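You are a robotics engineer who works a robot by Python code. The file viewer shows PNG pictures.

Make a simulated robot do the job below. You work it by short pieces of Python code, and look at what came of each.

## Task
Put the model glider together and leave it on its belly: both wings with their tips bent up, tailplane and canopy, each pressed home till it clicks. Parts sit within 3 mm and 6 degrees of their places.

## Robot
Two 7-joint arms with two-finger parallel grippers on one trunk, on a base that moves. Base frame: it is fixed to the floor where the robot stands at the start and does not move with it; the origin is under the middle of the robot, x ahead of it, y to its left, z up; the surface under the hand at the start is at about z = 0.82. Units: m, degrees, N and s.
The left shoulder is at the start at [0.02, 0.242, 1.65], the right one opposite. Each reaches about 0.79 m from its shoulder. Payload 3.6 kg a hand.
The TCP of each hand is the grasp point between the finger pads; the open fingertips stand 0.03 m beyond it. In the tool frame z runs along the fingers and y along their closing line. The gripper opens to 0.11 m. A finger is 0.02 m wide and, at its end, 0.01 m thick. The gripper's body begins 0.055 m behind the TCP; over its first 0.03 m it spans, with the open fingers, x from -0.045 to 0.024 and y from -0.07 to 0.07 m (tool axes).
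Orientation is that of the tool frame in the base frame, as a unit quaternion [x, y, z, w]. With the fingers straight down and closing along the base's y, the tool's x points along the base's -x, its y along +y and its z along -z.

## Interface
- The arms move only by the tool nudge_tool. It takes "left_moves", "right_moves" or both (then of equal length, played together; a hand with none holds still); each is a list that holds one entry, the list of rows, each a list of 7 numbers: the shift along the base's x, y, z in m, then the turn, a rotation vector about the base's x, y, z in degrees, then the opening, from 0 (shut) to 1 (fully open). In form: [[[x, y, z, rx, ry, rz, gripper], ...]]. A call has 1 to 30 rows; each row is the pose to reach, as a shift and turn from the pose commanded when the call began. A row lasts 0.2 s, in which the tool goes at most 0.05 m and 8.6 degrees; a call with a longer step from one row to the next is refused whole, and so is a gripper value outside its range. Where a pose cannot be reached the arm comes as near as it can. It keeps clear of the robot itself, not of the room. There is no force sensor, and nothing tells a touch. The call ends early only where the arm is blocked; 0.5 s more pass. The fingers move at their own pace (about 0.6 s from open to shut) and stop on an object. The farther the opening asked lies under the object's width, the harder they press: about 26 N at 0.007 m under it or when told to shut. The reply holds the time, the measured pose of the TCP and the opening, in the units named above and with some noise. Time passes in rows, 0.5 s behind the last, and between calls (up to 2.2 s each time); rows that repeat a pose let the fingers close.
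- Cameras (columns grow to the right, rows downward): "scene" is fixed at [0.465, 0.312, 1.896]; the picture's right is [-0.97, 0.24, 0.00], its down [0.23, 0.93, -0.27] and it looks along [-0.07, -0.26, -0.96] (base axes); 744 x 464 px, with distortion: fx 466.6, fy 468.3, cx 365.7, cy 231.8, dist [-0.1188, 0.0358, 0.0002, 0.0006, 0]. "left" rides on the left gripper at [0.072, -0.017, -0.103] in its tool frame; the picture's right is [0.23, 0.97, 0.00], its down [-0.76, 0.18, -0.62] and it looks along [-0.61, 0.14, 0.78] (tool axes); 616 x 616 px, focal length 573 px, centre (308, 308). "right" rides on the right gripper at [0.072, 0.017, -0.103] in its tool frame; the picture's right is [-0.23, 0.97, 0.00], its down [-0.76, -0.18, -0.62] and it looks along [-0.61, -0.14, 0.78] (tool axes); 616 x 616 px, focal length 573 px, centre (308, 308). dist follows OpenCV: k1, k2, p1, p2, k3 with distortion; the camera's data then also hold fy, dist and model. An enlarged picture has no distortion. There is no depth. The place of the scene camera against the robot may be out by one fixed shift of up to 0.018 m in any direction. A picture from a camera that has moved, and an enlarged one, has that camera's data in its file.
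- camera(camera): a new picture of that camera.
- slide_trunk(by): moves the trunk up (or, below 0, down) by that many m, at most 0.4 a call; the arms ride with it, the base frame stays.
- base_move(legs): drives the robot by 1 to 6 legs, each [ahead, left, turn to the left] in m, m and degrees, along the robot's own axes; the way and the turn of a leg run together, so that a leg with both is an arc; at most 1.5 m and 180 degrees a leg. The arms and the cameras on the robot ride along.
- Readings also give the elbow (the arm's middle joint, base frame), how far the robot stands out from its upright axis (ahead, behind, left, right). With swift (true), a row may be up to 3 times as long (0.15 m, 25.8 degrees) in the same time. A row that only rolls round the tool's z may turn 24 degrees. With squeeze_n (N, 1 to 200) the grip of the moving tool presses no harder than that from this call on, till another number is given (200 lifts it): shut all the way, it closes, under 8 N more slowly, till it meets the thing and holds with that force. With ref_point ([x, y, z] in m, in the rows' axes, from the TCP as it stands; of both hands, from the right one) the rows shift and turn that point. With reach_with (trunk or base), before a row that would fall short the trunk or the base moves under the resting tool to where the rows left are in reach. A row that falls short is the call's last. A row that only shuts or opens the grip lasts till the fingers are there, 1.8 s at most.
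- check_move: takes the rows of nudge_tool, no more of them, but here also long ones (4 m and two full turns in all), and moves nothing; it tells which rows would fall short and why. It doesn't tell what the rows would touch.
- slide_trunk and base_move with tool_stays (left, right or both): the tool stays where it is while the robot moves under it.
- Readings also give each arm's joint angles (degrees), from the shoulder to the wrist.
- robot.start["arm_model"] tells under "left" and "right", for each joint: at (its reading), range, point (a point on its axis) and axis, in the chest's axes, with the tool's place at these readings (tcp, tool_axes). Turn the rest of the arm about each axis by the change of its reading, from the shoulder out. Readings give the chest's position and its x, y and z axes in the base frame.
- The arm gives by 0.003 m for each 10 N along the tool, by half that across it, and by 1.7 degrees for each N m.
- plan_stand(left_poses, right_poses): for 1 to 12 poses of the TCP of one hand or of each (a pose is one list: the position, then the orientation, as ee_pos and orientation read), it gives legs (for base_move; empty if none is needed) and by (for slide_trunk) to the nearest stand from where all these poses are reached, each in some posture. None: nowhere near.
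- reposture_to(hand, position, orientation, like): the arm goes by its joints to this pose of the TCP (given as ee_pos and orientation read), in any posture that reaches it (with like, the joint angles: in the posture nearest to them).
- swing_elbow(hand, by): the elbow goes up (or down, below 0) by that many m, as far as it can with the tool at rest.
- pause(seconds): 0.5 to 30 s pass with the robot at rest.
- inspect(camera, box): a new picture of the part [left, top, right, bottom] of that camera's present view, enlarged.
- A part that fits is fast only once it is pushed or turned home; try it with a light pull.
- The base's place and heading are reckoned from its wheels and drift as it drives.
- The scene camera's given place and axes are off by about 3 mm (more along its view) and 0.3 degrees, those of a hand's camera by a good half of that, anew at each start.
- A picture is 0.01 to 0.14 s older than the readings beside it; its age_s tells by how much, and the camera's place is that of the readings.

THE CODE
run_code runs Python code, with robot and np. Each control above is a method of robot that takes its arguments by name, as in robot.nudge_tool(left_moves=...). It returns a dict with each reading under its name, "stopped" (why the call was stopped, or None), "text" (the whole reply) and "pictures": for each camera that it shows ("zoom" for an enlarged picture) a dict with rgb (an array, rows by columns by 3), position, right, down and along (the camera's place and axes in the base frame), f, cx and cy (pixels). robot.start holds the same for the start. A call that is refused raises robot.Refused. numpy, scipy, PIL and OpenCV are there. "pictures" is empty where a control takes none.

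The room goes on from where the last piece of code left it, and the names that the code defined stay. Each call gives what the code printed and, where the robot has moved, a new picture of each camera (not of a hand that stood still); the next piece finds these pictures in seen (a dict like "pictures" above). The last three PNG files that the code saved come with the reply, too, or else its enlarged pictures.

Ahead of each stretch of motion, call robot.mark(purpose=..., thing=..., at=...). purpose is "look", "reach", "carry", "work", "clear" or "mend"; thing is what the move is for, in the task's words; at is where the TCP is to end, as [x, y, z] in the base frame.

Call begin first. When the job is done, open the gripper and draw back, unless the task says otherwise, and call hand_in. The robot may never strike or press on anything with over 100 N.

Request:
begin()

```text
The code runs in /workdir/runs/start0.
time_s: 0.0
left_ee_pos: [0.3877, 0.138, 1.1209]
left_orientation: [0.0, 1.0, 0.0, -0.001]
left_finger_gap: 0.1101
left_joint angles: [11.4, -5.4, -12.5, 75.2, 30.9, -106.1, 47.1]
left_elbow: [0.1089, 0.2047, 1.3504]
right_ee_pos: [0.3654, -0.1925, 1.1011]
right_orientation: [0.0, 1.0, 0.0, 0.0]
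right_finger_gap: 0.11
right_joint angles: [6.3, 0.5, -10.0, 79.5, 34.0, -103.4, 42.1]
right_elbow: [0.0833, -0.2381, 1.3437]
trunk travel left (down, up): [-0.763, 0.0]
robot x, y, heading: [0.0005, 0.0019, -0.0]
stands out: [0.447, 0.284, 0.3, 0.296]
chest position: [-0.0006, 0.0, 1.65]
chest axes: [[1.0, 0.0, 0.0007], [0.0, 1.0, 0.0], [-0.0007, 0.0, 1.0]]
at 0 s; pictures: scene, right, left
```

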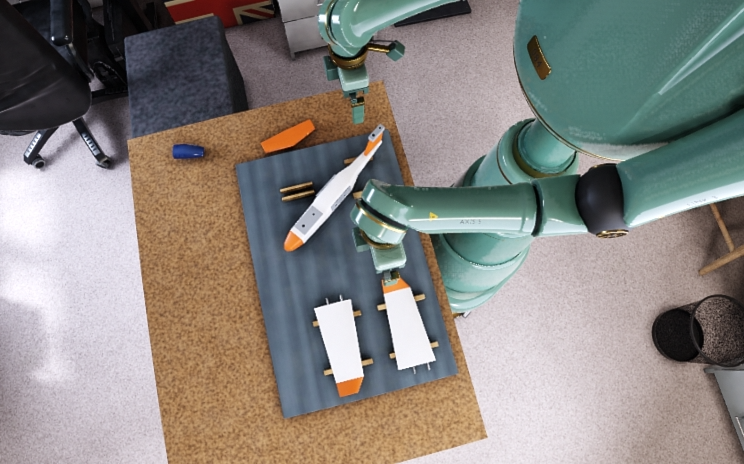

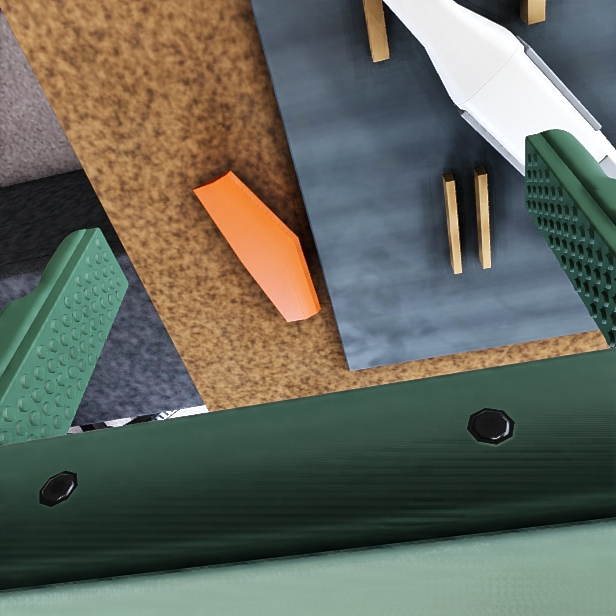

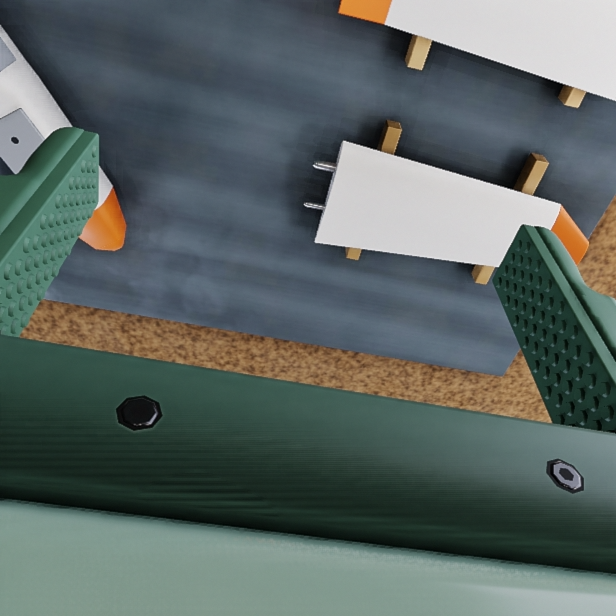

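```python
import json
from PIL import Image
print(robot.start.keys())
print(robot.start['arm_model'])
for k,p in robot.start['pictures'].items():
    print(k,{a:b for a,b in p.items() if a!='rgb'})
r=robot.inspect(camera='scene',box=[260,110,410,260]); Image.fromarray(r['pictures']['zoom']['rgb']).save('a.png'); print({a:b for a,b in r['pictures']['zoom'].items() if a!='rgb'})
r=robot.inspect(camera='scene',box=[300,265,450,415]); Image.fromarray(r['pictures']['zoom']['rgb']).save('b.png')
r=robot.inspect(camera='scene',box=[160,100,330,200]); Image.fromarray(r['pictures']['zoom']['rgb']).save('c.png')
```

```text
dict_keys(['stopped', 'text', 'time_s', 'left_ee_pos', 'left_orientation', 'left_finger_gap', 'left_joint angles', 'left_elbow', 'right_ee_pos', 'right_orientation', 'right_finger_gap', 'right_joint angles', 'right_elbow', 'trunk travel left (down, up)', 'robot x, y, heading', 'stands out', 'chest position', 'chest axes', 'pictures', 'arm_model'])
{'left': {'at': [11.43, -5.44, -12.51, 75.2, 30.9, -106.14, 47.11], 'range': [[-66.0, 170.0], [-23.0, 147.0], [-147.0, 147.0], [2.0, 144.0], [-164.0, 164.0], [-164.0, 164.0], [-172.0, 172.0]], 'point': [[0.0195, 0.1737, 0.0003], [0.0195, 0.2418, 0.0003], [0.038, 0.2329, -0.0911], [0.109, 0.2059, -0.2979], [0.197, 0.1833, -0.3309], [0.3873, 0.1378, -0.3392], [0.3872, 0.1378, -0.3942]], 'axis': [[0.0, -1.0, 0.0], [0.9801, 0.0, 0.1985], [-0.1976, 0.0949, 0.9757], [-0.2307, -0.9719, 0.0478], [-0.9716, 0.2327, 0.0424], [-0.6341, -0.5894, 0.5005], [0.0007, -0.0002, 1.0]], 'slides': [False, False, False, False, False, False, False], 'tcp': [0.3871, 0.1378, -0.5292], 'tool_axes': [[-1.0, 0.0, 0.0007], [0.0, 1.0, 0.0002], [-0.0007, 0.0002, -1.0]]}, 'right': {'at': [6.31, 0.52, -10.01, 79.46, 33.98, -103.44, 42.14], 'range': [[-66.0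, 170.0], [-23.0, 147.0], [-147.0, 147.0], [2.0, 144.0], [-164.0, 164.0], [-164.0, 164.0], [-172.0, 172.0]], 'point': [[0.0195, -0.1736, 0.0003], [0.0195, -0.2417, 0.0003], [0.0299, -0.2425, -0.0928], [0.0825, -0.2394, -0.3067], [0.171, -0.225, -0.3428], [0.3634, -0.1919, -0.3578], [0.3634, -0.1919, -0.4128]], 'axis': [[0.0, -1.0, 0.0], [-0.9939, 0.0, -0.1102], [0.1102, -0.0091, -0.9939], [0.1718, -0.9847, 0.0281], [0.9826, 0.1692, -0.0766], [0.5806, -0.6421, -0.5006], [-0.0008, 0.0, -1.0]], 'slides': [False, False, False, False, False, False, False], 'tcp': [0.3633, -0.1919, -0.5478], 'tool_axes': [[-1.0, 0.0, 0.0008], [0.0, 1.0, 0.0], [-0.0008, 0.0, -1.0]]}}
scene {'position': array([0.465, 0.312, 1.896]), 'right': array([-0.9701,  0.2427,  0.    ]), 'down': array([ 0.2338,  0.9347, -0.2677]), 'along': array([-0.065 , -0.2597, -0.9635]), 'f': 466.6, 'cx': 365.7, 'cy': 231.8, 'fy': 468.3, 'dist': array([-0.1188,  0.0358,  0.0002,  0.0006,  0.    ]), 'model': 'radial', 'age_s': 0.115}
right {'position': array([ 0.2901, -0.1752,  1.2041]), 'right': array([2.264e-01, 9.740e-01, 1.000e-04]), 'down': array([ 0.7624, -0.1773,  0.6224]), 'along': array([ 0.6063, -0.1408, -0.7827]), 'f': 573.3, 'cx': 308.0, 'cy': 308.0, 'age_s': 0.09}
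left {'position': array([0.3162, 0.1206, 1.2245]), 'right': array([-2.280e-01,  9.736e-01,  3.000e-04]), 'down': array([0.7606, 0.178 , 0.6243]), 'along': array([ 0.6078,  0.1425, -0.7812]), 'f': 573.3, 'cx': 308.0, 'cy': 308.0, 'age_s': 0.094}
{'position': array([0.465, 0.312, 1.896]), 'right': array([-0.9701,  0.2427,  0.    ]), 'down': array([ 0.2338,  0.9347, -0.2677]), 'along': array([-0.065 , -0.2597, -0.9635]), 'f': 1423.0, 'cx': 467.2, 'cy': 375.3, 'age_s': 0.115}
at 0 s; pictures: a.png, b.png, c.png
```

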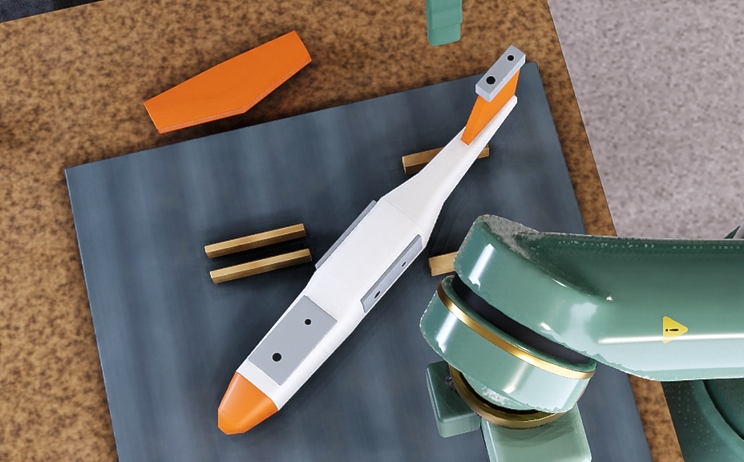

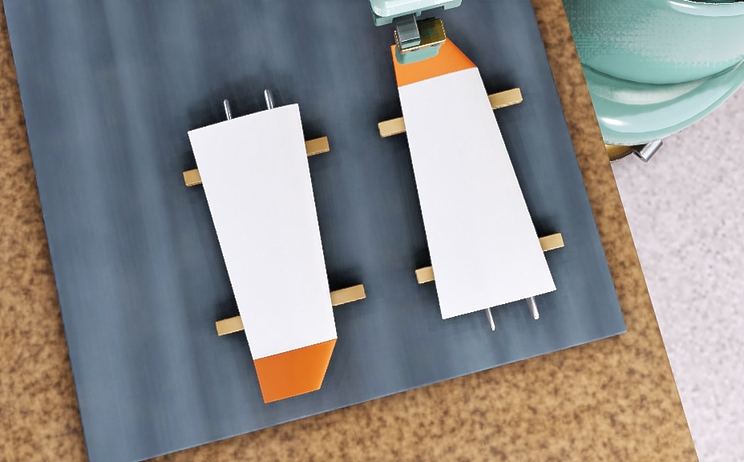

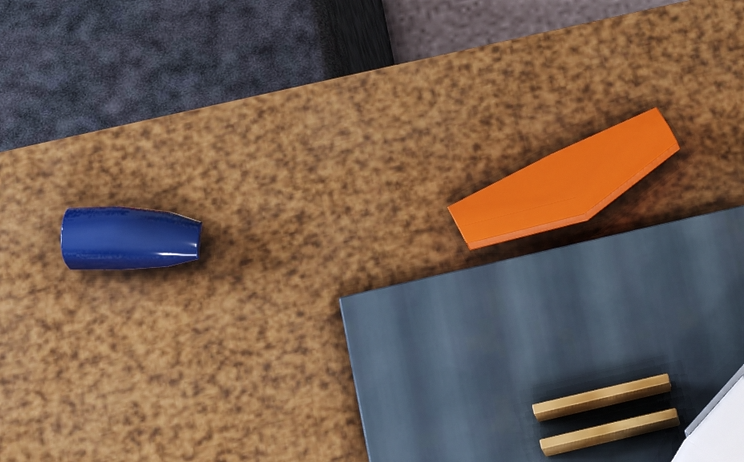

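```python
def zoom(cam,box,name=None):
    r=robot.inspect(camera=cam,box=box); p=r['pictures']['zoom']
    if name: Image.fromarray(p['rgb']).save(name)
    return p
Z={}
Z['r_tail']=zoom('right',[170,150,350,330],'a.png')
Z['r_fus']=zoom('right',[380,0,616,236],'b.png')
Z['l_wing']=zoom('left',[280,90,460,270],'c.png')
```

```text
at 0 s; pictures: a.png, b.png, c.png
```

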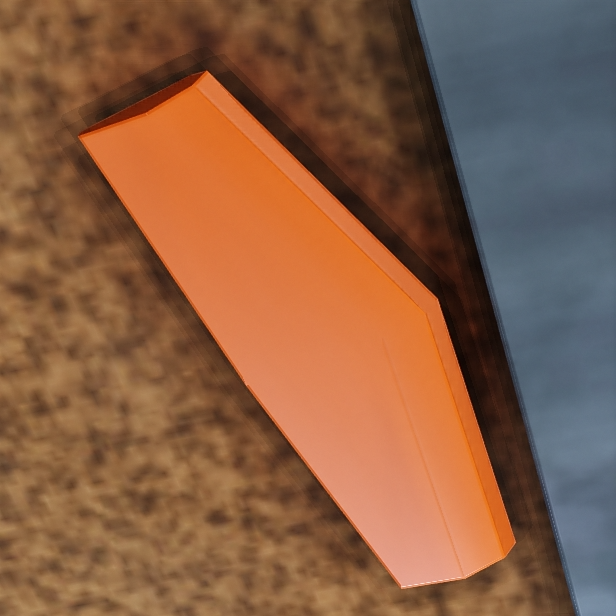

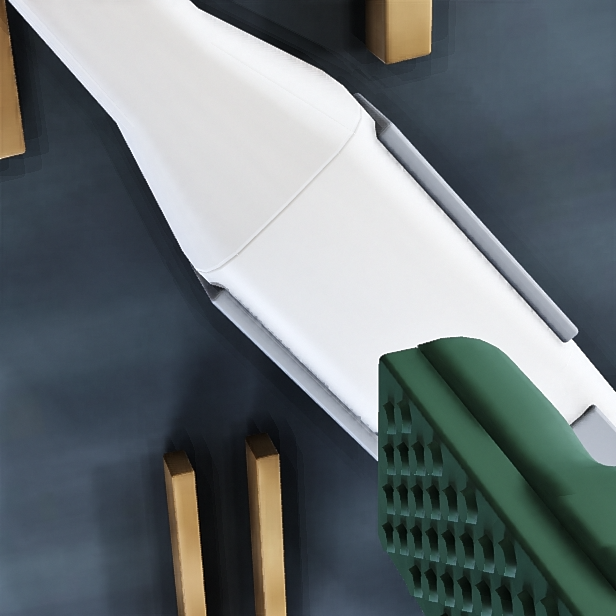

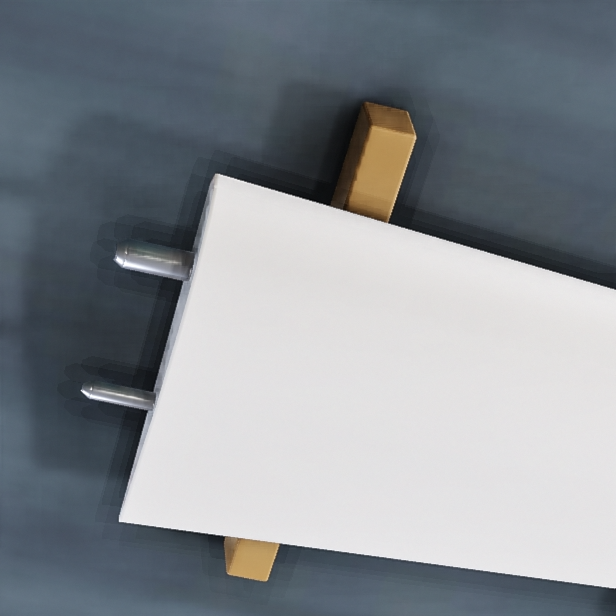

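```python
Z['s_nose']=zoom('scene',[270,185,370,255],'a.png')
Z['s_mid']=zoom('scene',[295,160,395,225],'b.png')
Z['s_fin']=zoom('scene',[325,115,425,180],'c.png')
```

```text
at 0 s; pictures: a.png, b.png, c.png
```

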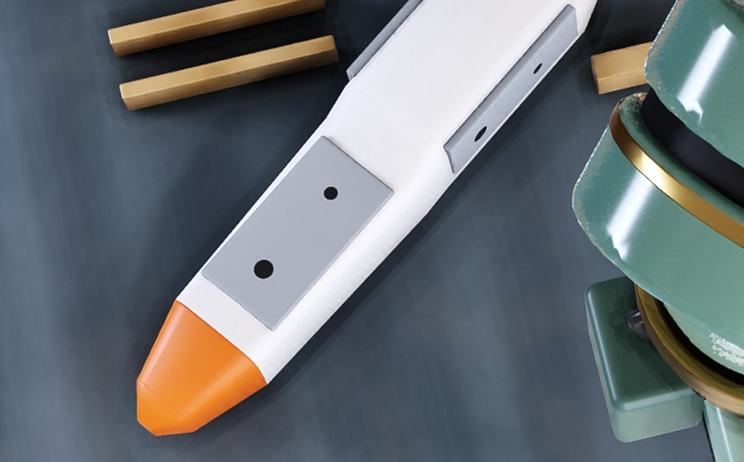

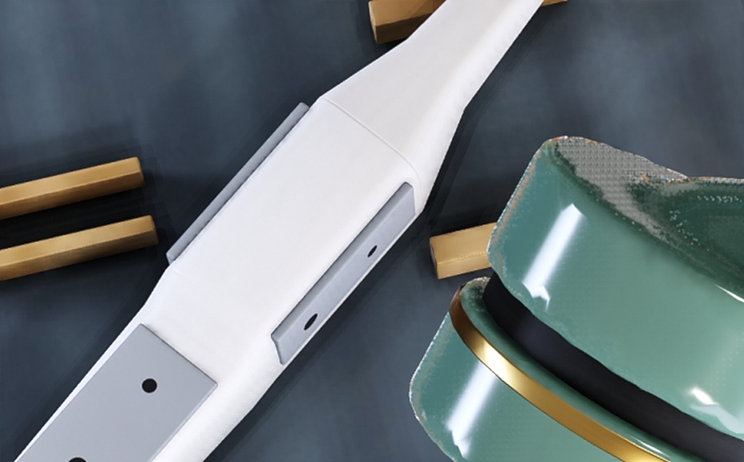

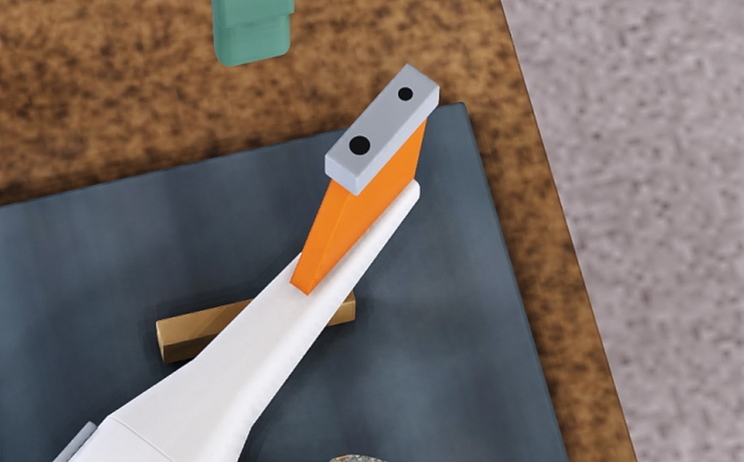

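```python
import cv2
from scipy.spatial.transform import Rotation as Rot
from scipy.optimize import least_squares
np.set_printoptions(precision=4,suppress=True,linewidth=160)
def ray(p,u,v):
    fy=p.get('fy',p['f'])
    x=(u-p['cx'])/p['f']; y=(v-p['cy'])/fy
    if p.get('dist') is not None:
        K=np.array([[p['f'],0,p['cx']],[0,fy,p['cy']],[0,0,1.]])
        x,y=cv2.undistortPoints(np.array([[[u,v]]],float),K,np.array(p['dist'],float))[0,0]
    d=x*np.array(p['right'])+y*np.array(p['down'])+np.array(p['along'])
    return np.array(p['position'],float),d/np.linalg.norm(d)
def onz(p,u,v,z):
    o,d=ray(p,u,v); return o+d*(z-o[2])/d[2]
def proj(p,X):
    X=np.atleast_2d(X)-np.array(p['position'])
    x=X@p['right'];y=X@p['down'];z=X@p['along']
    x=x/z;y=y/z
    if p.get('dist') is not None:
        k1,k2,p1,p2,k3=p['dist']; r2=x*x+y*y; s=1+k1*r2+k2*r2**2+k3*r2**3
        x,y=x*s+2*p1*x*y+p2*(r2+2*x*x), y*s+p1*(r2+2*y*y)+2*p2*x*y
    return np.c_[p['cx']+p['f']*x,p['cy']+p.get('fy',p['f'])*y]
def tri(*obs):
    A=np.zeros((3,3));b=np.zeros(3);R=[]
    for p,u,v in obs:
        o,d=ray(p,u,v);M=np.eye(3)-np.outer(d,d);A+=M;b+=M@o;R.append((M,o))
    X=np.linalg.solve(A,b)
    return X,np.array([np.linalg.norm(M@(X-o)) for M,o in R])
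S0=robot.start['pictures']
Z['l_tipA']=zoom('left',[470,140,616,286],'a.png')
Z['l_tipB']=zoom('left',[320,0,460,140],'b.png')
Z['l_nose']=zoom('left',[0,20,240,260],'c.png')
```

```text
at 0 s; pictures: a.png, b.png, c.png
```

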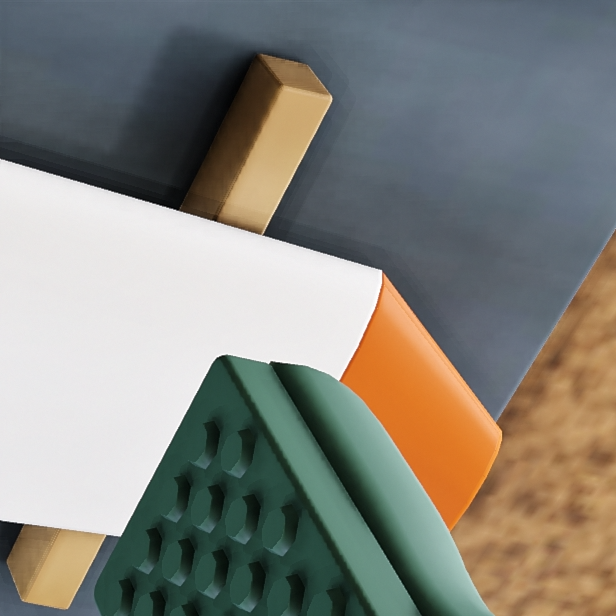

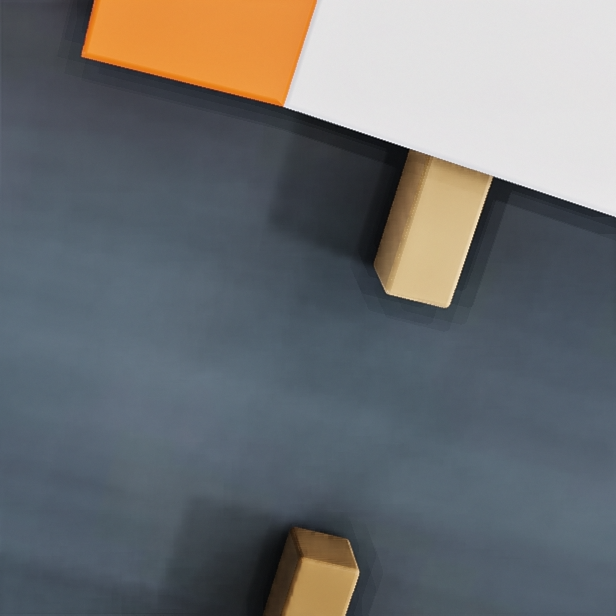

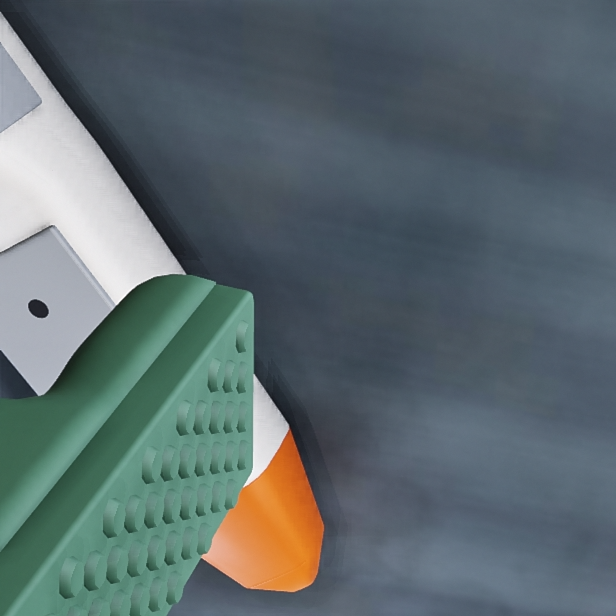

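```python
Z['s_wroot']=zoom('scene',[305,270,430,348],'a.png')
Z['s_wtip']=zoom('scene',[315,325,445,406],'b.png')
Z['s_can']=zoom('scene',[155,130,225,174],'c.png')
```

```text
at 0 s; pictures: a.png, b.png, c.png
```

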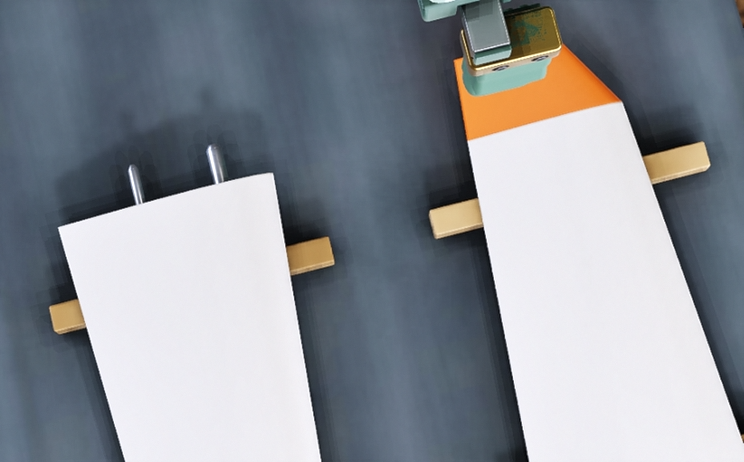

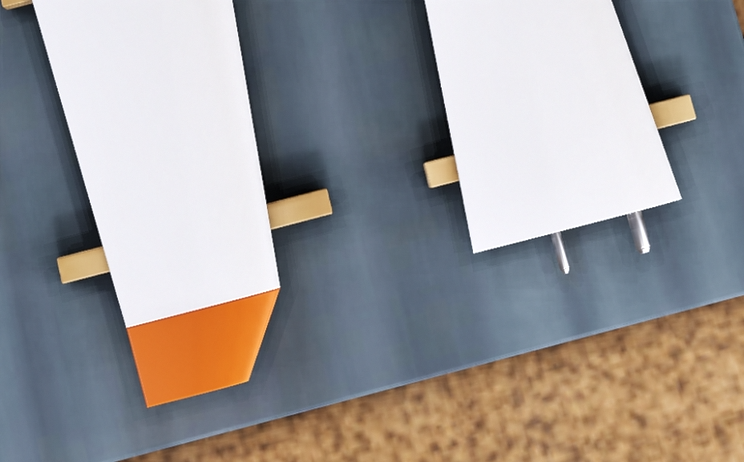

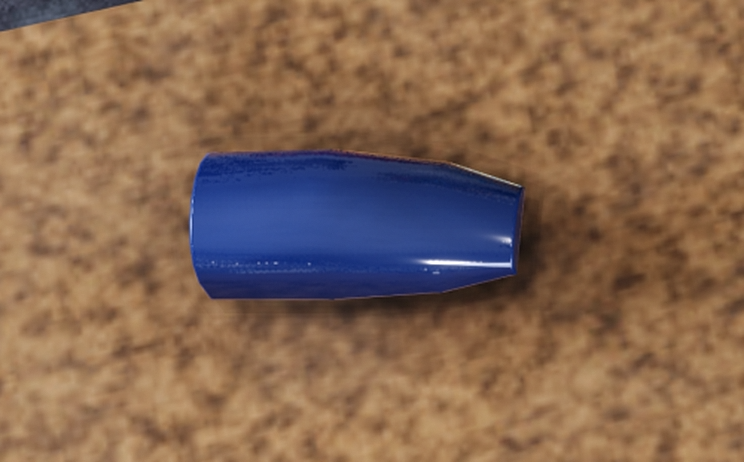

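```python
Z['s_tail']=zoom('scene',[250,112,330,162],'a.png')
pairs={'A rootLE':(('l_wing',218,174),('s_wroot',273,173)),
'A rootTE':(('l_wing',120,521),('s_wroot',59,227)),
'A bigtip':(('l_wing',114,256),('s_wroot',211,145)),
'A smalltip':(('l_wing',81,390),('s_wroot',132,165)),
'A junLE':(('l_tipA',383,270),('s_wtip',279,288)),
'A tipLE':(('l_tipA',501,431),('s_wtip',248,381)),
'B junTE':(('l_tipB',284,106),('s_wroot',468,141)),
'B tipTE':(('l_tipB',82,56),('s_wroot',454,60)),
'can small hole':(('l_nose',38,308),('s_nose',330,193)),
'can plate rear left':(('l_nose',52,226),('s_nose',393,191)),
'rest A tip top corner':(('l_tipA',331,97),('s_wtip',332,214)),
'rest B tip top corner':(('l_tipB',450,306),('s_wroot',435,238)),
}
for k,v in pairs.items():
    X,e=tri(*[(Z[a],u,w) for a,u,w in v]);print(k,X,e)
for nm,(u,v) in {'corner':(350,371)}.items():
    print(tri((S0['right'],u,v),(S0['scene'],236,164)))
print(tri((S0['left'],506,375),(S0['scene'],284,417)))
```

```text
A rootLE [0.4632 0.1768 0.8494] [0.0034 0.0034]
A rootTE [0.5473 0.177  0.8471] [0.0035 0.0035]
A bigtip [0.4841 0.1607 0.8502] [0.0032 0.0032]
A smalltip [0.5152 0.1609 0.8503] [0.0032 0.0032]
A junLE [0.4744 0.3448 0.8491] [0.0039 0.0039]
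A tipLE [0.494  0.3744 0.86  ] [0.0038 0.0038]
B junTE [0.3876 0.1822 0.8488] [0.003 0.003]
B tipTE [0.3859 0.1525 0.8593] [0.0031 0.0031]
can small hole [ 0.5033 -0.034   0.8648] [0.0024 0.0024]
can plate rear left [ 0.4816 -0.0299  0.8627] [0.0025 0.0025]
rest A tip top corner [0.448  0.3227 0.8458] [0.0034 0.0034]
rest B tip top corner [0.4086 0.2145 0.8442] [0.0033 0.0033]
(array([ 0.6651, -0.2239,  0.8268]), array([0.002, 0.002]))
(array([0.6616, 0.391 , 0.8346]), array([0.0069, 0.0069]))
at 0 s; pictures: a.png
```

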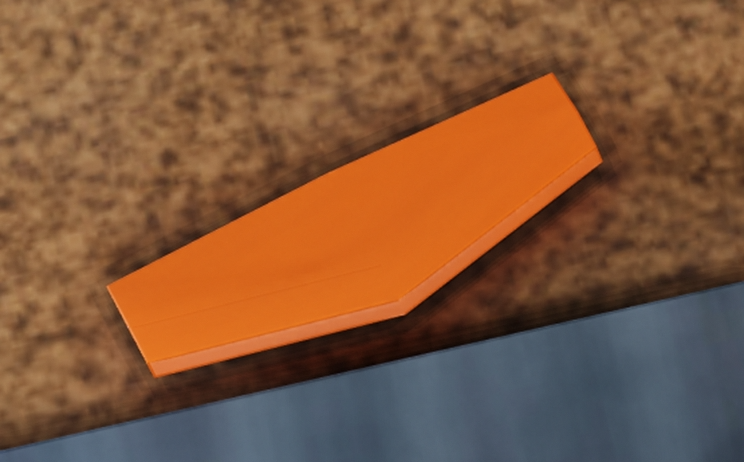

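```python
pairs2={'T TE near':(('r_tail',80,135),('s_tail',553,73)),
'T LE near':(('r_tail',207,71),('s_tail',602,161)),
'T LE mid':(('r_tail',438,298),('s_tail',403,316)),
'T LE far':(('r_tail',515,541),('s_tail',155,377)),
'T TE far':(('r_tail',402,587),('s_tail',107,287)),
'T TE mid':(('r_tail',247,385),('s_tail',328,174)),
'Lplate rear top':(('r_fus',381,124),('s_mid',404,182)),
'Lplate front top':(('r_fus',577,335),('s_mid',272,335)),
'can plate rear left':(('r_fus',594,405),('s_nose',393,191)),
}
for k,v in pairs2.items():
    X,e=tri(*[(Z[a],u,w) for a,u,w in v]);print(k,X,e)
print(tri((Z['r_fus'],594,405),(Z['l_nose'],52,226)))
# shift estimation
allp={**pairs,**pairs2}
def res(s):
    out=[]
    for k,v in allp.items():
        (a,u,w),(b,u2,w2)=v
        o1,d1=ray(Z[a],u,w);o2,d2=ray(Z[b],u2,w2);o2=o2+s
        n=np.cross(d1,d2);n/=np.linalg.norm(n);out.append((o2-o1)@n)
    return np.r_[out,s*0.03]
s=least_squares(res,np.zeros(3));print(s.x,s.fun)
```

```text
T TE near [ 0.4594 -0.3014  0.824 ] [0.0017 0.0017]
T LE near [ 0.4515 -0.2705  0.8246] [0.0019 0.0019]
T LE mid [ 0.5157 -0.2368  0.8249] [0.002 0.002]
T LE far [ 0.5864 -0.2345  0.8267] [0.0019 0.0019]
T TE far [ 0.5946 -0.2652  0.8261] [0.0017 0.0017]
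T TE mid [ 0.5278 -0.2852  0.8252] [0.0015 0.0015]
Lplate rear top [ 0.4021 -0.0803  0.8714] [0.0043 0.0043]
Lplate front top [ 0.4567 -0.0379  0.8744] [0.004 0.004]
can plate rear left [ 0.4785 -0.0291  0.8669] [0.0033 0.0033]
(array([ 0.479 , -0.0261,  0.8641]), array([0.0018, 0.0018]))
[-0.005   0.0057  0.0058] [ 0.0001 -0.0005  0.0003  0.0001 -0.0005 -0.0002  0.0013  0.0011 -0.0021 -0.0006  0.0006  0.0008  0.0007  0.0008  0.0003  0.0002  0.0003  0.0007 -0.0024
 -0.0019 -0.0001  0.0002  0.0002]
at 0 s; pictures: none, as the robot has not moved
```

```python
def ortho(p,x0,x1,y0,y1,z,res=0.0005,shift=None):
    xs=np.arange(x1,x0,-res);ys=np.arange(y1,y0,-res)
    X,Y=np.meshgrid(xs,ys,indexing='ij')
    P=np.c_[X.ravel(),Y.ravel(),np.full(X.size,z)]
    if shift is not None:P=P-shift
    uv=proj(p,P).astype(np.float32)
    return cv2.remap(p['rgb'],uv[:,0].reshape(X.shape),uv[:,1].reshape(X.shape),cv2.INTER_LINEAR)
Z['r_tab']=zoom('right',[90,60,380,350],'a.png')
Z['s_tab']=zoom('scene',[235,95,375,183],'b.png')
def g(im):
    a=cv2.cvtColor(im,cv2.COLOR_RGB2GRAY).astype(np.float32);return cv2.GaussianBlur(a,(0,0),1.5)-cv2.GaussianBlur(a,(0,0),10)
for box in [(0.40,0.44,-0.29,-0.24),(0.5,0.56,-0.335,-0.305)]:
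  for z in [0.80,0.81,0.82,0.83]:
    x0,x1,y0,y1=box
    a=g(ortho(Z['r_tab'],x0,x1,y0,y1,z));m=0.02
    b=g(ortho(Z['s_tab'],x0-m,x1+m,y0-m,y1+m,z))
    c=cv2.matchTemplate(b,a,cv2.TM_CCOEFF_NORMED);i,j=np.unravel_index(c.argmax(),c.shape)
    print(box,z,c.max(),'scene minus right dx,dy',-(i*0.0005-m),-(j*0.0005-m))
for k,v in list(pairs2.items())[:6]:
    (a,u,w),(b,u2,w2)=v
    print(k,[ (onz(Z[b],u2,w2,z)-onz(Z[a],u,w,z))[:2] for z in [0.81,0.82,0.83]])
```

```text
(0.4, 0.44, -0.29, -0.24) 0.8 0.9007511 scene minus right dx,dy -0.0015000000000000013 -0.0075
(0.4, 0.44, -0.29, -0.24) 0.81 0.92865306 scene minus right dx,dy 0.0019999999999999983 -0.004
(0.4, 0.44, -0.29, -0.24) 0.82 0.95876426 scene minus right dx,dy 0.0055 -0.0010000000000000009
(0.4, 0.44, -0.29, -0.24) 0.83 0.94986147 scene minus right dx,dy 0.0095 0.0019999999999999983
(0.5, 0.56, -0.335, -0.305) 0.8 0.9123959 scene minus right dx,dy -0.005000000000000001 -0.006000000000000002
(0.5, 0.56, -0.335, -0.305) 0.81 0.96647644 scene minus right dx,dy -0.0 -0.0034999999999999996
(0.5, 0.56, -0.335, -0.305) 0.82 0.9686389 scene minus right dx,dy 0.0055 -0.0015000000000000013
(0.5, 0.56, -0.335, -0.305) 0.83 0.970842 scene minus right dx,dy 0.0115 0.0005000000000000004
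T TE near [array([-0.0045, -0.0067]), array([-0.    , -0.0043]), array([ 0.0044, -0.0018])]
T LE near [array([-0.0041, -0.0078]), array([ 0.0002, -0.0048]), array([ 0.0046, -0.0018])]
T LE mid [array([-0.0055, -0.009 ]), array([-0.0001, -0.0054]), array([ 0.0053, -0.0019])]
T LE far [array([-0.0088, -0.0096]), array([-0.0021, -0.006 ]), array([ 0.0046, -0.0024])]
T TE far [array([-0.0091, -0.0082]), array([-0.0022, -0.0052]), array([ 0.0046, -0.0021])]
T TE mid [array([-0.007 , -0.0071]), array([-0.0013, -0.0044]), array([ 0.0043, -0.0017])]
at 0 s; pictures: a.png, b.png
```

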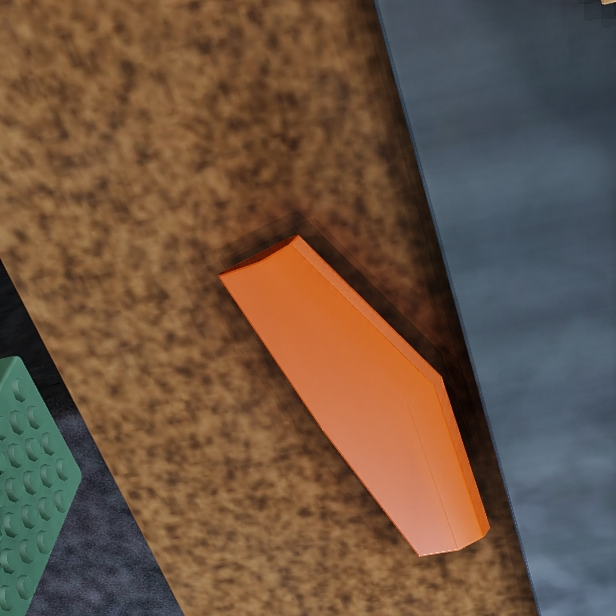

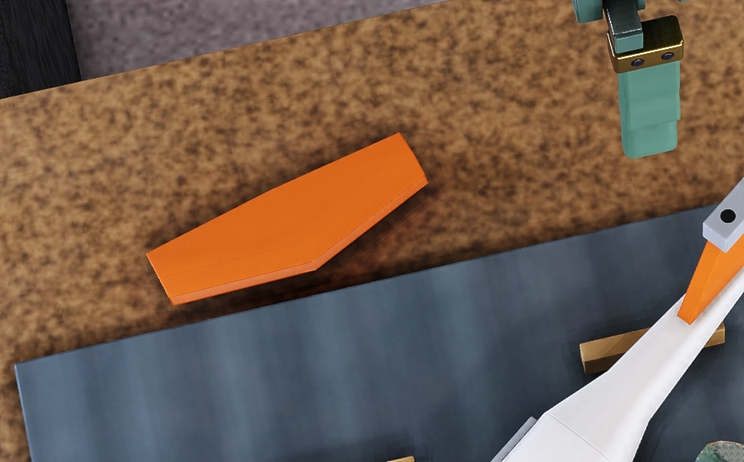

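```python
sh=np.array([-0.0055,0.004,0.0])
def sz(k,u,v,z):
    p=dict(Z[k] if isinstance(k,str) else k);p['position']=p['position']+sh;return onz(p,u,v,z)
print('table',[sz(S0['scene'],u,v,0.816) for u,v in [(383,81),(486,437),(128,140)]])
print('mat',[sz(S0['scene'],u,v,0.82) for u,v in [(236,164),(284,417),(456,374),(388,129)]])
print('can holes',sz('s_nose',330,193,0.865),sz('s_nose',263,269,0.865))
print('can plate',[sz('s_nose',u,v,0.865) for u,v in [(323,136),(393,191),(273,330),(201,273)]])
print('nose',sz('s_nose',160,430,0.84))
for z in [0.85,0.86]:print('L holes',sz('s_mid',311,321,z),sz('s_mid',372,251,z))
for z in [0.90,0.92,0.94]:print('fin holes',sz('s_fin',359,145,z),sz('s_fin',405,94,z))
print('canopy',[sz('s_can',u,v,0.84) for u,v in [(205,155),(210,297),(523,187),(517,274)]])
print('B',[sz('s_wtip',u,v,0.847) for u,v in [(473,253),(681,199),(567,274),(646,253)]],sz('s_wroot',622,102,0.847),sz('s_wroot',468,141,0.847))
print('A',[sz('s_wtip',u,v,0.847) for u,v in [(127,328),(279,288)]],sz('s_wroot',273,173,0.847),sz('s_wroot',59,227,0.847))
im=ortho(S0['scene'],0.2,0.9,-0.4,0.5,0.85,0.001,shift=sh)
im=np.ascontiguousarray(im)
for x in np.arange(0.2,0.91,0.1):
    r=int(round((0.9-x)/0.001));cv2.line(im,(0,r),(900,r),(255,255,0),1);cv2.putText(im,'%.1f'%x,(0,r-2),0,0.5,(255,0,0),1)
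for y in np.arange(-0.4,0.51,0.1):
    c=int(round((0.5-y)/0.001));cv2.line(im,(c,0),(c,700),(255,255,0),1);cv2.putText(im,'%.1f'%y,(c+2,14),0,0.5,(255,0,0),1)
Image.fromarray(im).save('a.png')
```

```text
table [array([ 0.2406, -0.3686,  0.816 ]), array([0.2434, 0.5417, 0.816 ]), array([ 0.9345, -0.3705,  0.816 ])]
mat [array([ 0.6617, -0.2253,  0.82  ]), array([0.6636, 0.391 , 0.82  ]), array([0.2708, 0.3942, 0.82  ]), array([ 0.2653, -0.2247,  0.82  ])]
can holes [ 0.4974 -0.0325  0.865 ] [ 0.5261 -0.0109  0.865 ]
can plate [array([ 0.4953, -0.0538,  0.865 ]), array([ 0.4757, -0.0278,  0.865 ]), array([0.5273, 0.0116, 0.865 ]), array([ 0.5474, -0.0147,  0.865 ])]
nose [0.5753 0.0303 0.84  ]
L holes [ 0.4406 -0.0463  0.85  ] [ 0.4152 -0.0655  0.85  ]
L holes [ 0.4408 -0.0428  0.86  ] [ 0.4156 -0.0618  0.86  ]
fin holes [ 0.3177 -0.1773  0.9   ] [ 0.298  -0.1918  0.9   ]
fin holes [ 0.3206 -0.1674  0.92  ] [ 0.3013 -0.1816  0.92  ]
fin holes [ 0.3234 -0.1575  0.94  ] [ 0.3045 -0.1714  0.94  ]
canopy [array([ 0.8059, -0.3095,  0.84  ]), array([ 0.8098, -0.2708,  0.84  ]), array([ 0.7304, -0.2816,  0.84  ]), array([ 0.7353, -0.2586,  0.84  ])]
B [array([0.3955, 0.3523, 0.847 ]), array([0.311 , 0.3525, 0.847 ]), array([0.362 , 0.3688, 0.847 ]), array([0.33  , 0.3687, 0.847 ])] [0.3229 0.1838 0.847 ] [0.3843 0.184  0.847 ]
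A [array([0.5329, 0.3467, 0.847 ]), array([0.4722, 0.3466, 0.847 ])] [0.4597 0.1777 0.847 ] [0.5435 0.1779 0.847 ]
at 0 s; pictures: a.png
```

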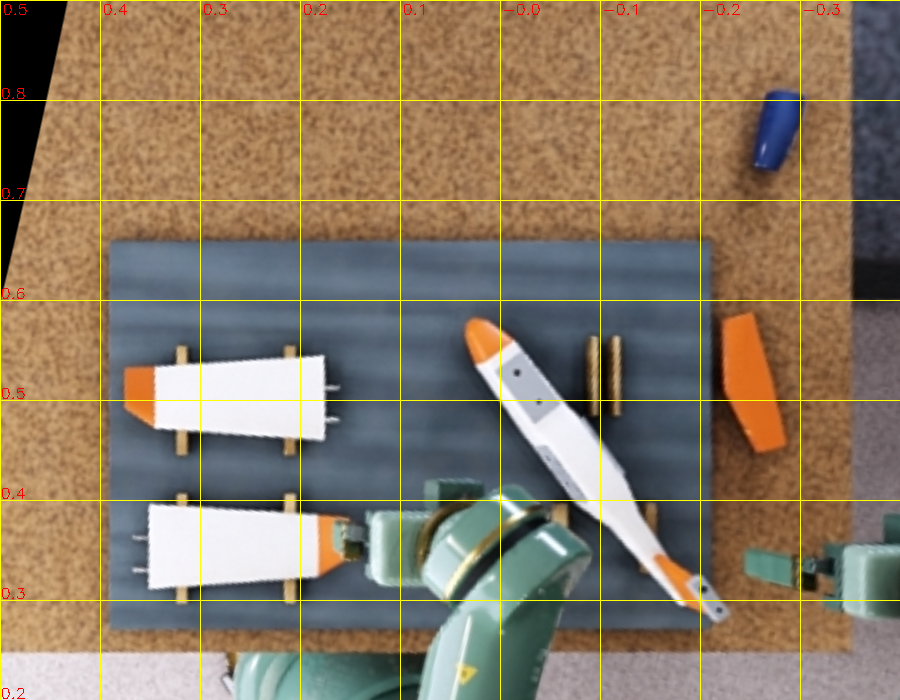

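```python
R0=np.diag([-1.,1,-1])
def ori(h,t=0,roll=0):
    return Rot.from_euler('z',h,degrees=True)*Rot.from_euler('y',-t,degrees=True)*Rot.from_euler('x',roll,degrees=True)*Rot.from_matrix(R0)
def pose(p,R): return [float(v) for v in p]+[float(v) for v in R.as_quat()]
L=[pose([0.502,0.265,0.87],ori(-90,28)),pose([0.47,0.17,0.88],ori(-90,28)),pose([0.37,0.06,0.865],ori(0,20))]
Rr=[pose([0.44,-0.08,0.865],ori(37)),pose([0.47,0.06,0.865],ori(180)),pose([0.353,0.26,0.87],ori(90,28)),pose([0.47,-0.05,0.88],ori(90,28))]
r=robot.plan_stand(left_poses=L,right_poses=Rr);print(r['text'])
r=robot.plan_stand(left_poses=L,right_poses=Rr+[pose([0.52,-0.26,0.85],ori(14)),pose([0.64,0.06,0.96],ori(90,10))]);print(r['text'])
r=robot.plan_stand(left_poses=L,right_poses=Rr+[pose([0.52,-0.26,0.85],ori(14)),pose([0.64,0.06,0.96],ori(90,10)),pose([0.77,-0.28,0.86],ori(-13,10))]);print(r['text'])
r=robot.plan_stand(right_poses=[pose([0.77,-0.28,0.86],ori(-13,10))]);print(r['text'])
r=robot.plan_stand(right_poses=[pose([0.77,-0.28,0.86],ori(-13,30))]);print(r['text'])
r=robot.plan_stand(right_poses=[pose([0.353,0.26,0.87],ori(90,28))]);print(r['text'])
print(r.keys())
```

```text
legs: []
by: -0.6
legs: [[0.0, 0.15, 0.0], [0.0, 0.0, 15.0]]
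by: -0.6
legs: [[0.0, -0.075, 0.0], [0.0, 0.0, 15.0]]
by: -0.6
legs: [[0.0, -0.075, 0.0], [0.0, 0.0, 30.0]]
by: -0.6
legs: [[0.0, 0.0, 30.0]]
by: -0.6
legs: []
by: -0.6
dict_keys(['stopped', 'text', 'legs', 'by', 'pictures'])
at 0 s; pictures: scene
```

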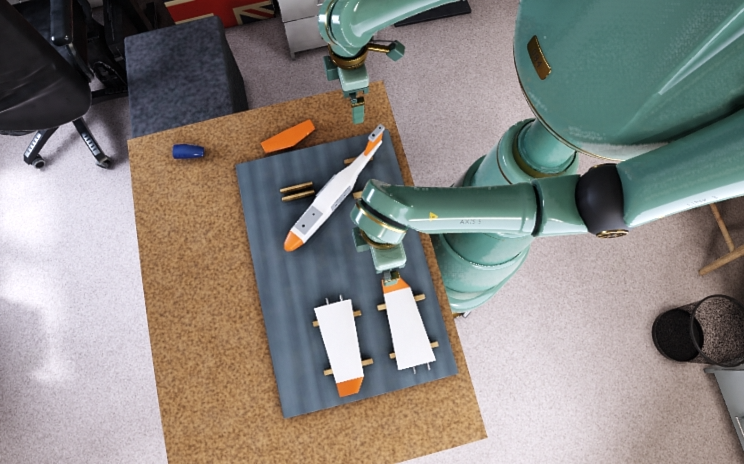

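```python
AM=robot.start['arm_model']
def fk(side,q,chest=np.array([0,0,1.65]),Rc=np.eye(3),pts=False):
    m=AM[side];R=np.eye(3);t=np.zeros(3);P=[]
    for i in range(7):
        a=np.array(m['axis'][i]);a=a/np.linalg.norm(a);p=np.array(m['point'][i])
        P.append(chest+Rc@(R@p+t))
        th=np.radians(q[i]-m['at'][i]);K=np.array([[0,-a[2],a[1]],[a[2],0,-a[0]],[-a[1],a[0],0]])
        Ri=np.eye(3)+np.sin(th)*K+(1-np.cos(th))*K@K
        t=t+R@(p-Ri@p);R=R@Ri
    pos=chest+Rc@(R@np.array(m['tcp'])+t);Rt=Rc@R@np.array(m['tool_axes']).T
    return (pos,Rt,np.array(P)) if pts else (pos,Rt)
def ik(side,p,R,chest,q0=None,Rc=np.eye(3),w=0.0002):
    m=AM[side];lo,hi=np.array(m['range']).T
    q0=np.array(m['at']) if q0 is None else np.array(q0,float)
    Rm=R.as_matrix()
    def f(q):
        a,b=fk(side,q,chest,Rc)
        return np.r_[(a-p)*10,Rot.from_matrix(b@Rm.T).as_rotvec()*2,(q-q0)*w]
    s=least_squares(f,np.clip(q0,lo+3.1,hi-3.1),bounds=(lo+3,hi-3))
    a,b,P=fk(side,s.x,chest,Rc,True)
    return s.x,np.linalg.norm(a-p),np.degrees(np.linalg.norm(Rot.from_matrix(b@Rm.T).as_rotvec())),P
np.set_printoptions(precision=3)
tests=[('left',[0.502,0.265,0.87],(-90,28)),('left',[0.47,0.17,0.88],(-90,28)),('left',[0.37,0.06,0.865],(0,20)),
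('right',[0.44,-0.08,0.865],(37,0)),('right',[0.47,0.06,0.865],(180,0)),('right',[0.353,0.26,0.87],(90,28)),('right',[0.47,-0.05,0.88],(90,28)),('right',[0.52,-0.26,0.85],(14,0)),('right',[0.64,0.06,0.96],(90,10)),('right',[0.77,-0.28,0.86],(-13,30))]
for ch in [[0,0,1.35],[0,0,1.25],[0,0.08,1.25],[0,0,1.15]]:
    print(ch)
    for s,p,o in tests:
        q,e,er,P=ik(s,np.array(p),ori(*o),np.array(ch))
        print(' ',s,p,o,q.round(0),round(e,4),round(er,1),'elbow',P[3])
```

```text
[0, 0, 1.35]
  left [0.502, 0.265, 0.87] (-90, 28) [  38.   11.    2.   39.   66. -101.  -74.] 0.0 0.0 elbow [0.232 0.302 1.128]
  left [0.47, 0.17, 0.88] (-90, 28) [  26.    5.   -6.   63.   69. -106.  -55.] 0.0 0.0 elbow [0.183 0.268 1.084]
  left [0.37, 0.06, 0.865] (0, 20) [  1.  -6. -28.  93.  14. -94.  56.] 0.0 0.0 elbow [0.049 0.195 1.042]
  right [0.44, -0.08, 0.865] (37, 0) [  25.   -8.  -21.   65.   38. -110.   21.] 0.0 0.0 elbow [ 0.173 -0.189  1.082]
  right [0.47, 0.06, 0.865] (180, 0) [  56.  -20.  -87.   19.   85.  -74. -115.] 0.0095 2.2 elbow [ 0.255 -0.108  1.193]
  right [0.353, 0.26, 0.87] (90, 28) [ 45. -20. -90.  43.  73. -48. -14.] 0.0283 4.8 elbow [ 0.221 -0.108  1.152]
  right [0.47, -0.05, 0.88] (90, 28) [ 29.  -4. -16.  58.  61. -96. -48.] 0.0 0.0 elbow [ 0.194 -0.214  1.091]
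  right [0.52, -0.26, 0.85] (14, 0) [ 41.   5. -10.  36.  38. -91.  15.] 0.0 0.0 elbow [ 0.247 -0.264  1.136]
  right [0.64, 0.06, 0.96] (90, 10) [ 65. -20. -30.  11.  48. -69. -47.] 0.0629 13.8 elbow [ 0.292 -0.122  1.251]
  right [0.77, -0.28, 0.86] (-13, 30) [ 56.   3. -18.  11.  15. -31.  28.] 0.1144 11.1 elbow [ 0.294 -0.251  1.199]
[0, 0, 1.25]
  left [0.502, 0.265, 0.87] (-90, 28) [  35.   11.    4.   64.   82. -130.  -46.] 0.0 0.0 elbow [0.218 0.306 1.016]
  left [0.47, 0.17, 0.88] (-90, 28) [  27.    6.   -5.   81.   85. -131.  -31.] 0.0 0.0 elbow [0.187 0.274 0.988]
  left [0.37, 0.06, 0.865] (0, 20) [   0.  -14.  -24.  109.   19. -117.   56.] 0.0 0.0 elbow [0.047 0.154 0.951]
  right [0.44, -0.08, 0.865] (37, 0) [  24.  -16.  -11.   82.   43. -140.   30.] 0.0 0.0 elbow [ 0.166 -0.149  0.99 ]
  right [0.47, 0.06, 0.865] (180, 0) [  47.  -19.  -39.   45.   53. -114. -102.] 0.0 0.0 elbow [ 0.245 -0.122  1.069]
  right [0.353, 0.26, 0.87] (90, 28) [ 57. -20. -90.  54.  82. -62.  -0.] 0.0069 1.4 elbow [ 0.257 -0.108  1.096]
  right [0.47, -0.05, 0.88] (90, 28) [  29.   -3.  -15.   78.   73. -120.  -27.] 0.0 0.0 elbow [ 0.197 -0.217  0.993]
  right [0.52, -0.26, 0.85] (14, 0) [  37.    4.   -2.   63.   48. -124.   30.] 0.0 0.0 elbow [ 0.231 -0.26   1.02 ]
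  right [0.64, 0.06, 0.96] (90, 10) [ 75. -20. -38.  11.  63. -82. -41.] 0.0457 11.3 elbow [ 0.303 -0.118  1.197]
  right [0.77, -0.28, 0.86] (-13, 30) [ 64.   4. -22.  11.  22. -41.  29.] 0.0737 9.9 elbow [ 0.312 -0.251  1.137]
[0, 0.08, 1.25]
  left [0.502, 0.265, 0.87] (-90, 28) [  33.    5.   -2.   69.   78. -125.  -40.] 0.0 0.0 elbow [0.214 0.351 1.006]
  left [0.47, 0.17, 0.88] (-90, 28) [  28.   -0.  -11.   80.   77. -125.  -28.] 0.0 0.0 elbow [0.192 0.314 0.989]
  left [0.37, 0.06, 0.865] (0, 20) [   4.  -20.  -32.   98.   13. -115.   65.] 0.0 0.0 elbow [0.065 0.201 0.965]
  right [0.44, -0.08, 0.865] (37, 0) [  22.  -10.   -4.   89.   49. -145.   25.] 0.0 0.0 elbow [ 0.162 -0.105  0.977]
  right [0.47, 0.06, 0.865] (180, 0) [  40.   -6.  -39.   65.   64. -125.  -98.] 0.0 0.0 elbow [ 0.237 -0.11   1.031]
  right [0.353, 0.26, 0.87] (90, 28) [  24.  -20.  -42.   73.   52. -100.  -11.] 0.0 0.0 elbow [ 0.155 -0.036  0.997]
  right [0.47, -0.05, 0.88] (90, 28) [  28.    4.  -10.   81.   82. -127.  -29.] 0.0 0.0 elbow [ 0.19  -0.18   0.988]
  right [0.52, -0.26, 0.85] (14, 0) [  39.   12.   -0.   59.   51. -121.   21.] 0.0 0.0 elbow [ 0.233 -0.225  1.03 ]
  right [0.64, 0.06, 0.96] (90, 10) [ 74. -15. -15.  11.  46. -90. -46.] 0.0297 7.6 elbow [ 0.315 -0.071  1.198]
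  right [0.77, -0.28, 0.86] (-13, 30) [ 64.  10. -18.  11.  25. -40.  20.] 0.0797 10.4 elbow [ 0.309 -0.205  1.138]
[0, 0, 1.15]
  left [0.502, 0.265, 0.87] (-90, 28) [  39.   20.   -5.   76.  109. -146.  -19.] 0.0 0.0 elbow [0.229 0.344 0.941]
  left [0.47, 0.17, 0.88] (-90, 28) [  36.   17.  -16.   91.  109. -140.   -6.] 0.0 0.0 elbow [0.218 0.327 0.923]
  left [0.37, 0.06, 0.865] (0, 20) [   8.  -20.  -24.  119.   36. -150.   72.] 0.0 0.0 elbow [0.084 0.124 0.867]
  right [0.44, -0.08, 0.865] (37, 0) [  51.   15.  -53.   92.  107. -144.   76.] 0.0 0.0 elbow [ 0.27  -0.298  0.97 ]
  right [0.47, 0.06, 0.865] (180, 0) [  50.  -20.  -34.   59.   70. -142.  -83.] 0.0 0.0 elbow [ 0.255 -0.12   0.983]
  right [0.353, 0.26, 0.87] (90, 28) [ 63. -20. -80.  63.  87. -80.  11.] 0.0001 0.0 elbow [ 0.275 -0.108  1.027]
  right [0.47, -0.05, 0.88] (90, 28) [  37.    1.  -20.   88.   95. -138.   -2.] 0.0 0.0 elbow [ 0.23  -0.237  0.918]
  right [0.52, -0.26, 0.85] (14, 0) [  44.   -9.   17.   75.   44. -152.   35.] 0.0 0.0 elbow [ 0.253 -0.2    0.946]
  right [0.64, 0.06, 0.96] (90, 10) [ 85. -20. -41.  11.  76. -94. -34.] 0.0395 10.4 elbow [ 0.307 -0.117  1.146]
  right [0.77, -0.28, 0.86] (-13, 30) [ 72.   3. -19.  11.  25. -53.  31.] 0.0477 8.3 elbow [ 0.325 -0.251  1.082]
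at 0 s; pictures: none, as the robot has not moved
```

```python
zoom('scene',[400,60,680,340],'a.png')
r=robot.check_move(right_moves=[[[0.075,0.11,-0.24,0,0,37,1]]]);print(r['text'])
r=robot.check_move(right_moves=[[[0.0,0.45,-0.24,0,0,90,1]]]);print(r['text'])
```

```text
right hand would fall short: row 1 (row 1: the arm is stretched; short by 0.156 m and 21.0 degrees; the last pose is in reach with the trunk moved by -0.3 m; with reach_with the robot looks for a place from which the rows are in reach)
right hand would fall short: row 1 (row 1: the arm is stretched; short by 0.325 m and 57.0 degrees; no clear posture reaches the last pose from here; it does with the base 0.0 m ahead and 0.3 to the left and the trunk moved by -0.3; with reach_with the robot looks for a place from which the rows are in reach)
at 0 s; pictures: scene, a.png
```

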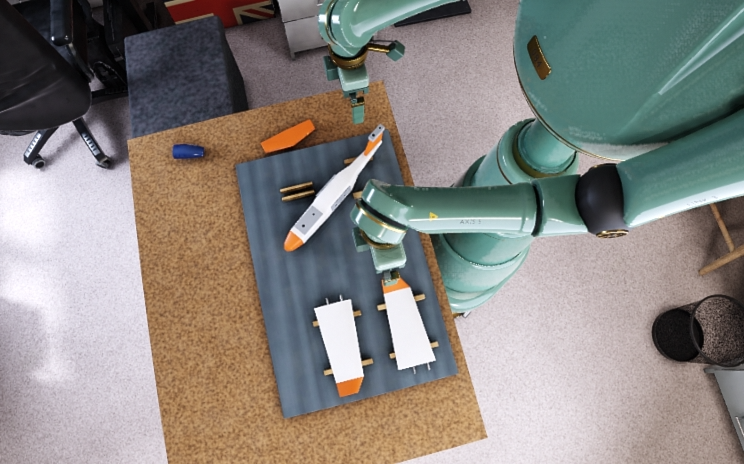

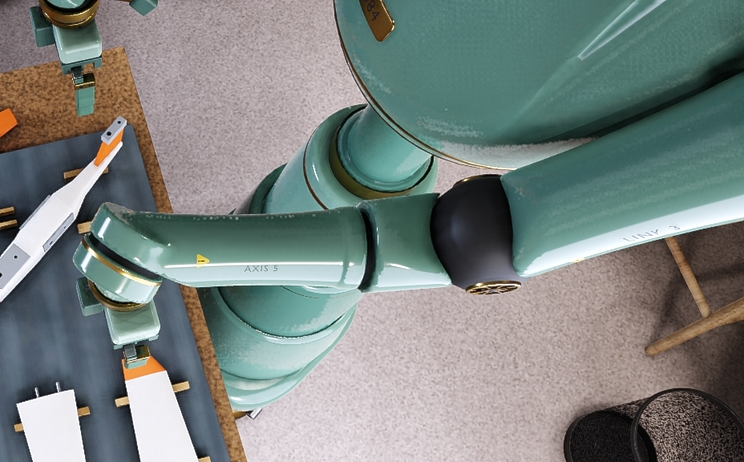

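```python
ST={}
def upd(r,show=True):
    global ST
    ST=r
    if show:
        for k in ['stopped','time_s','left_ee_pos','left_orientation','left_finger_gap','left_joint angles','left_elbow','right_ee_pos','right_orientation','right_finger_gap','right_joint angles','right_elbow','trunk travel left (down, up)','robot x, y, heading','stands out','chest position','chest axes']:
            if k in r: print(k,np.array(r[k]).round(4).tolist() if k!='stopped' else r[k])
    return r
robot.mark(purpose='reach',thing='fuselage',at=[0.44,-0.08,0.87])
r=upd(robot.slide_trunk(by=-0.09),False)
r=upd(robot.slide_trunk(by=-0.28,tool_stays='both'))
```

```text
stopped None
time_s 2.5
left_ee_pos [0.3879, 0.1367, 1.0304]
left_orientation [0.0, 1.0, 0.0, -0.001]
left_finger_gap 0.1101
left_joint angles [11.2, -5.6, -12.3, 76.4, 31.2, -107.4, 47.5]
left_elbow [0.1084, 0.203, 1.2573]
right_ee_pos [0.3638, -0.1918, 1.0121]
right_orientation [0.0, 1.0, 0.0, 0.0]
right_finger_gap 0.11
right_joint angles [6.1, 0.5, -9.9, 80.7, 34.4, -104.7, 42.6]
right_elbow [0.0805, -0.2382, 1.2527]
trunk travel left (down, up) [-0.667, 0.096]
robot x, y, heading [0.0005, 0.0019, -0.0]
stands out [0.447, 0.284, 0.3, 0.296]
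chest position [0.0008, 0.0013, 1.5561]
chest axes [[1.0, 0.0, -0.0024], [0.0, 1.0, 0.0], [0.0024, 0.0, 1.0]]
at 2 s; pictures: scene, right, left
```

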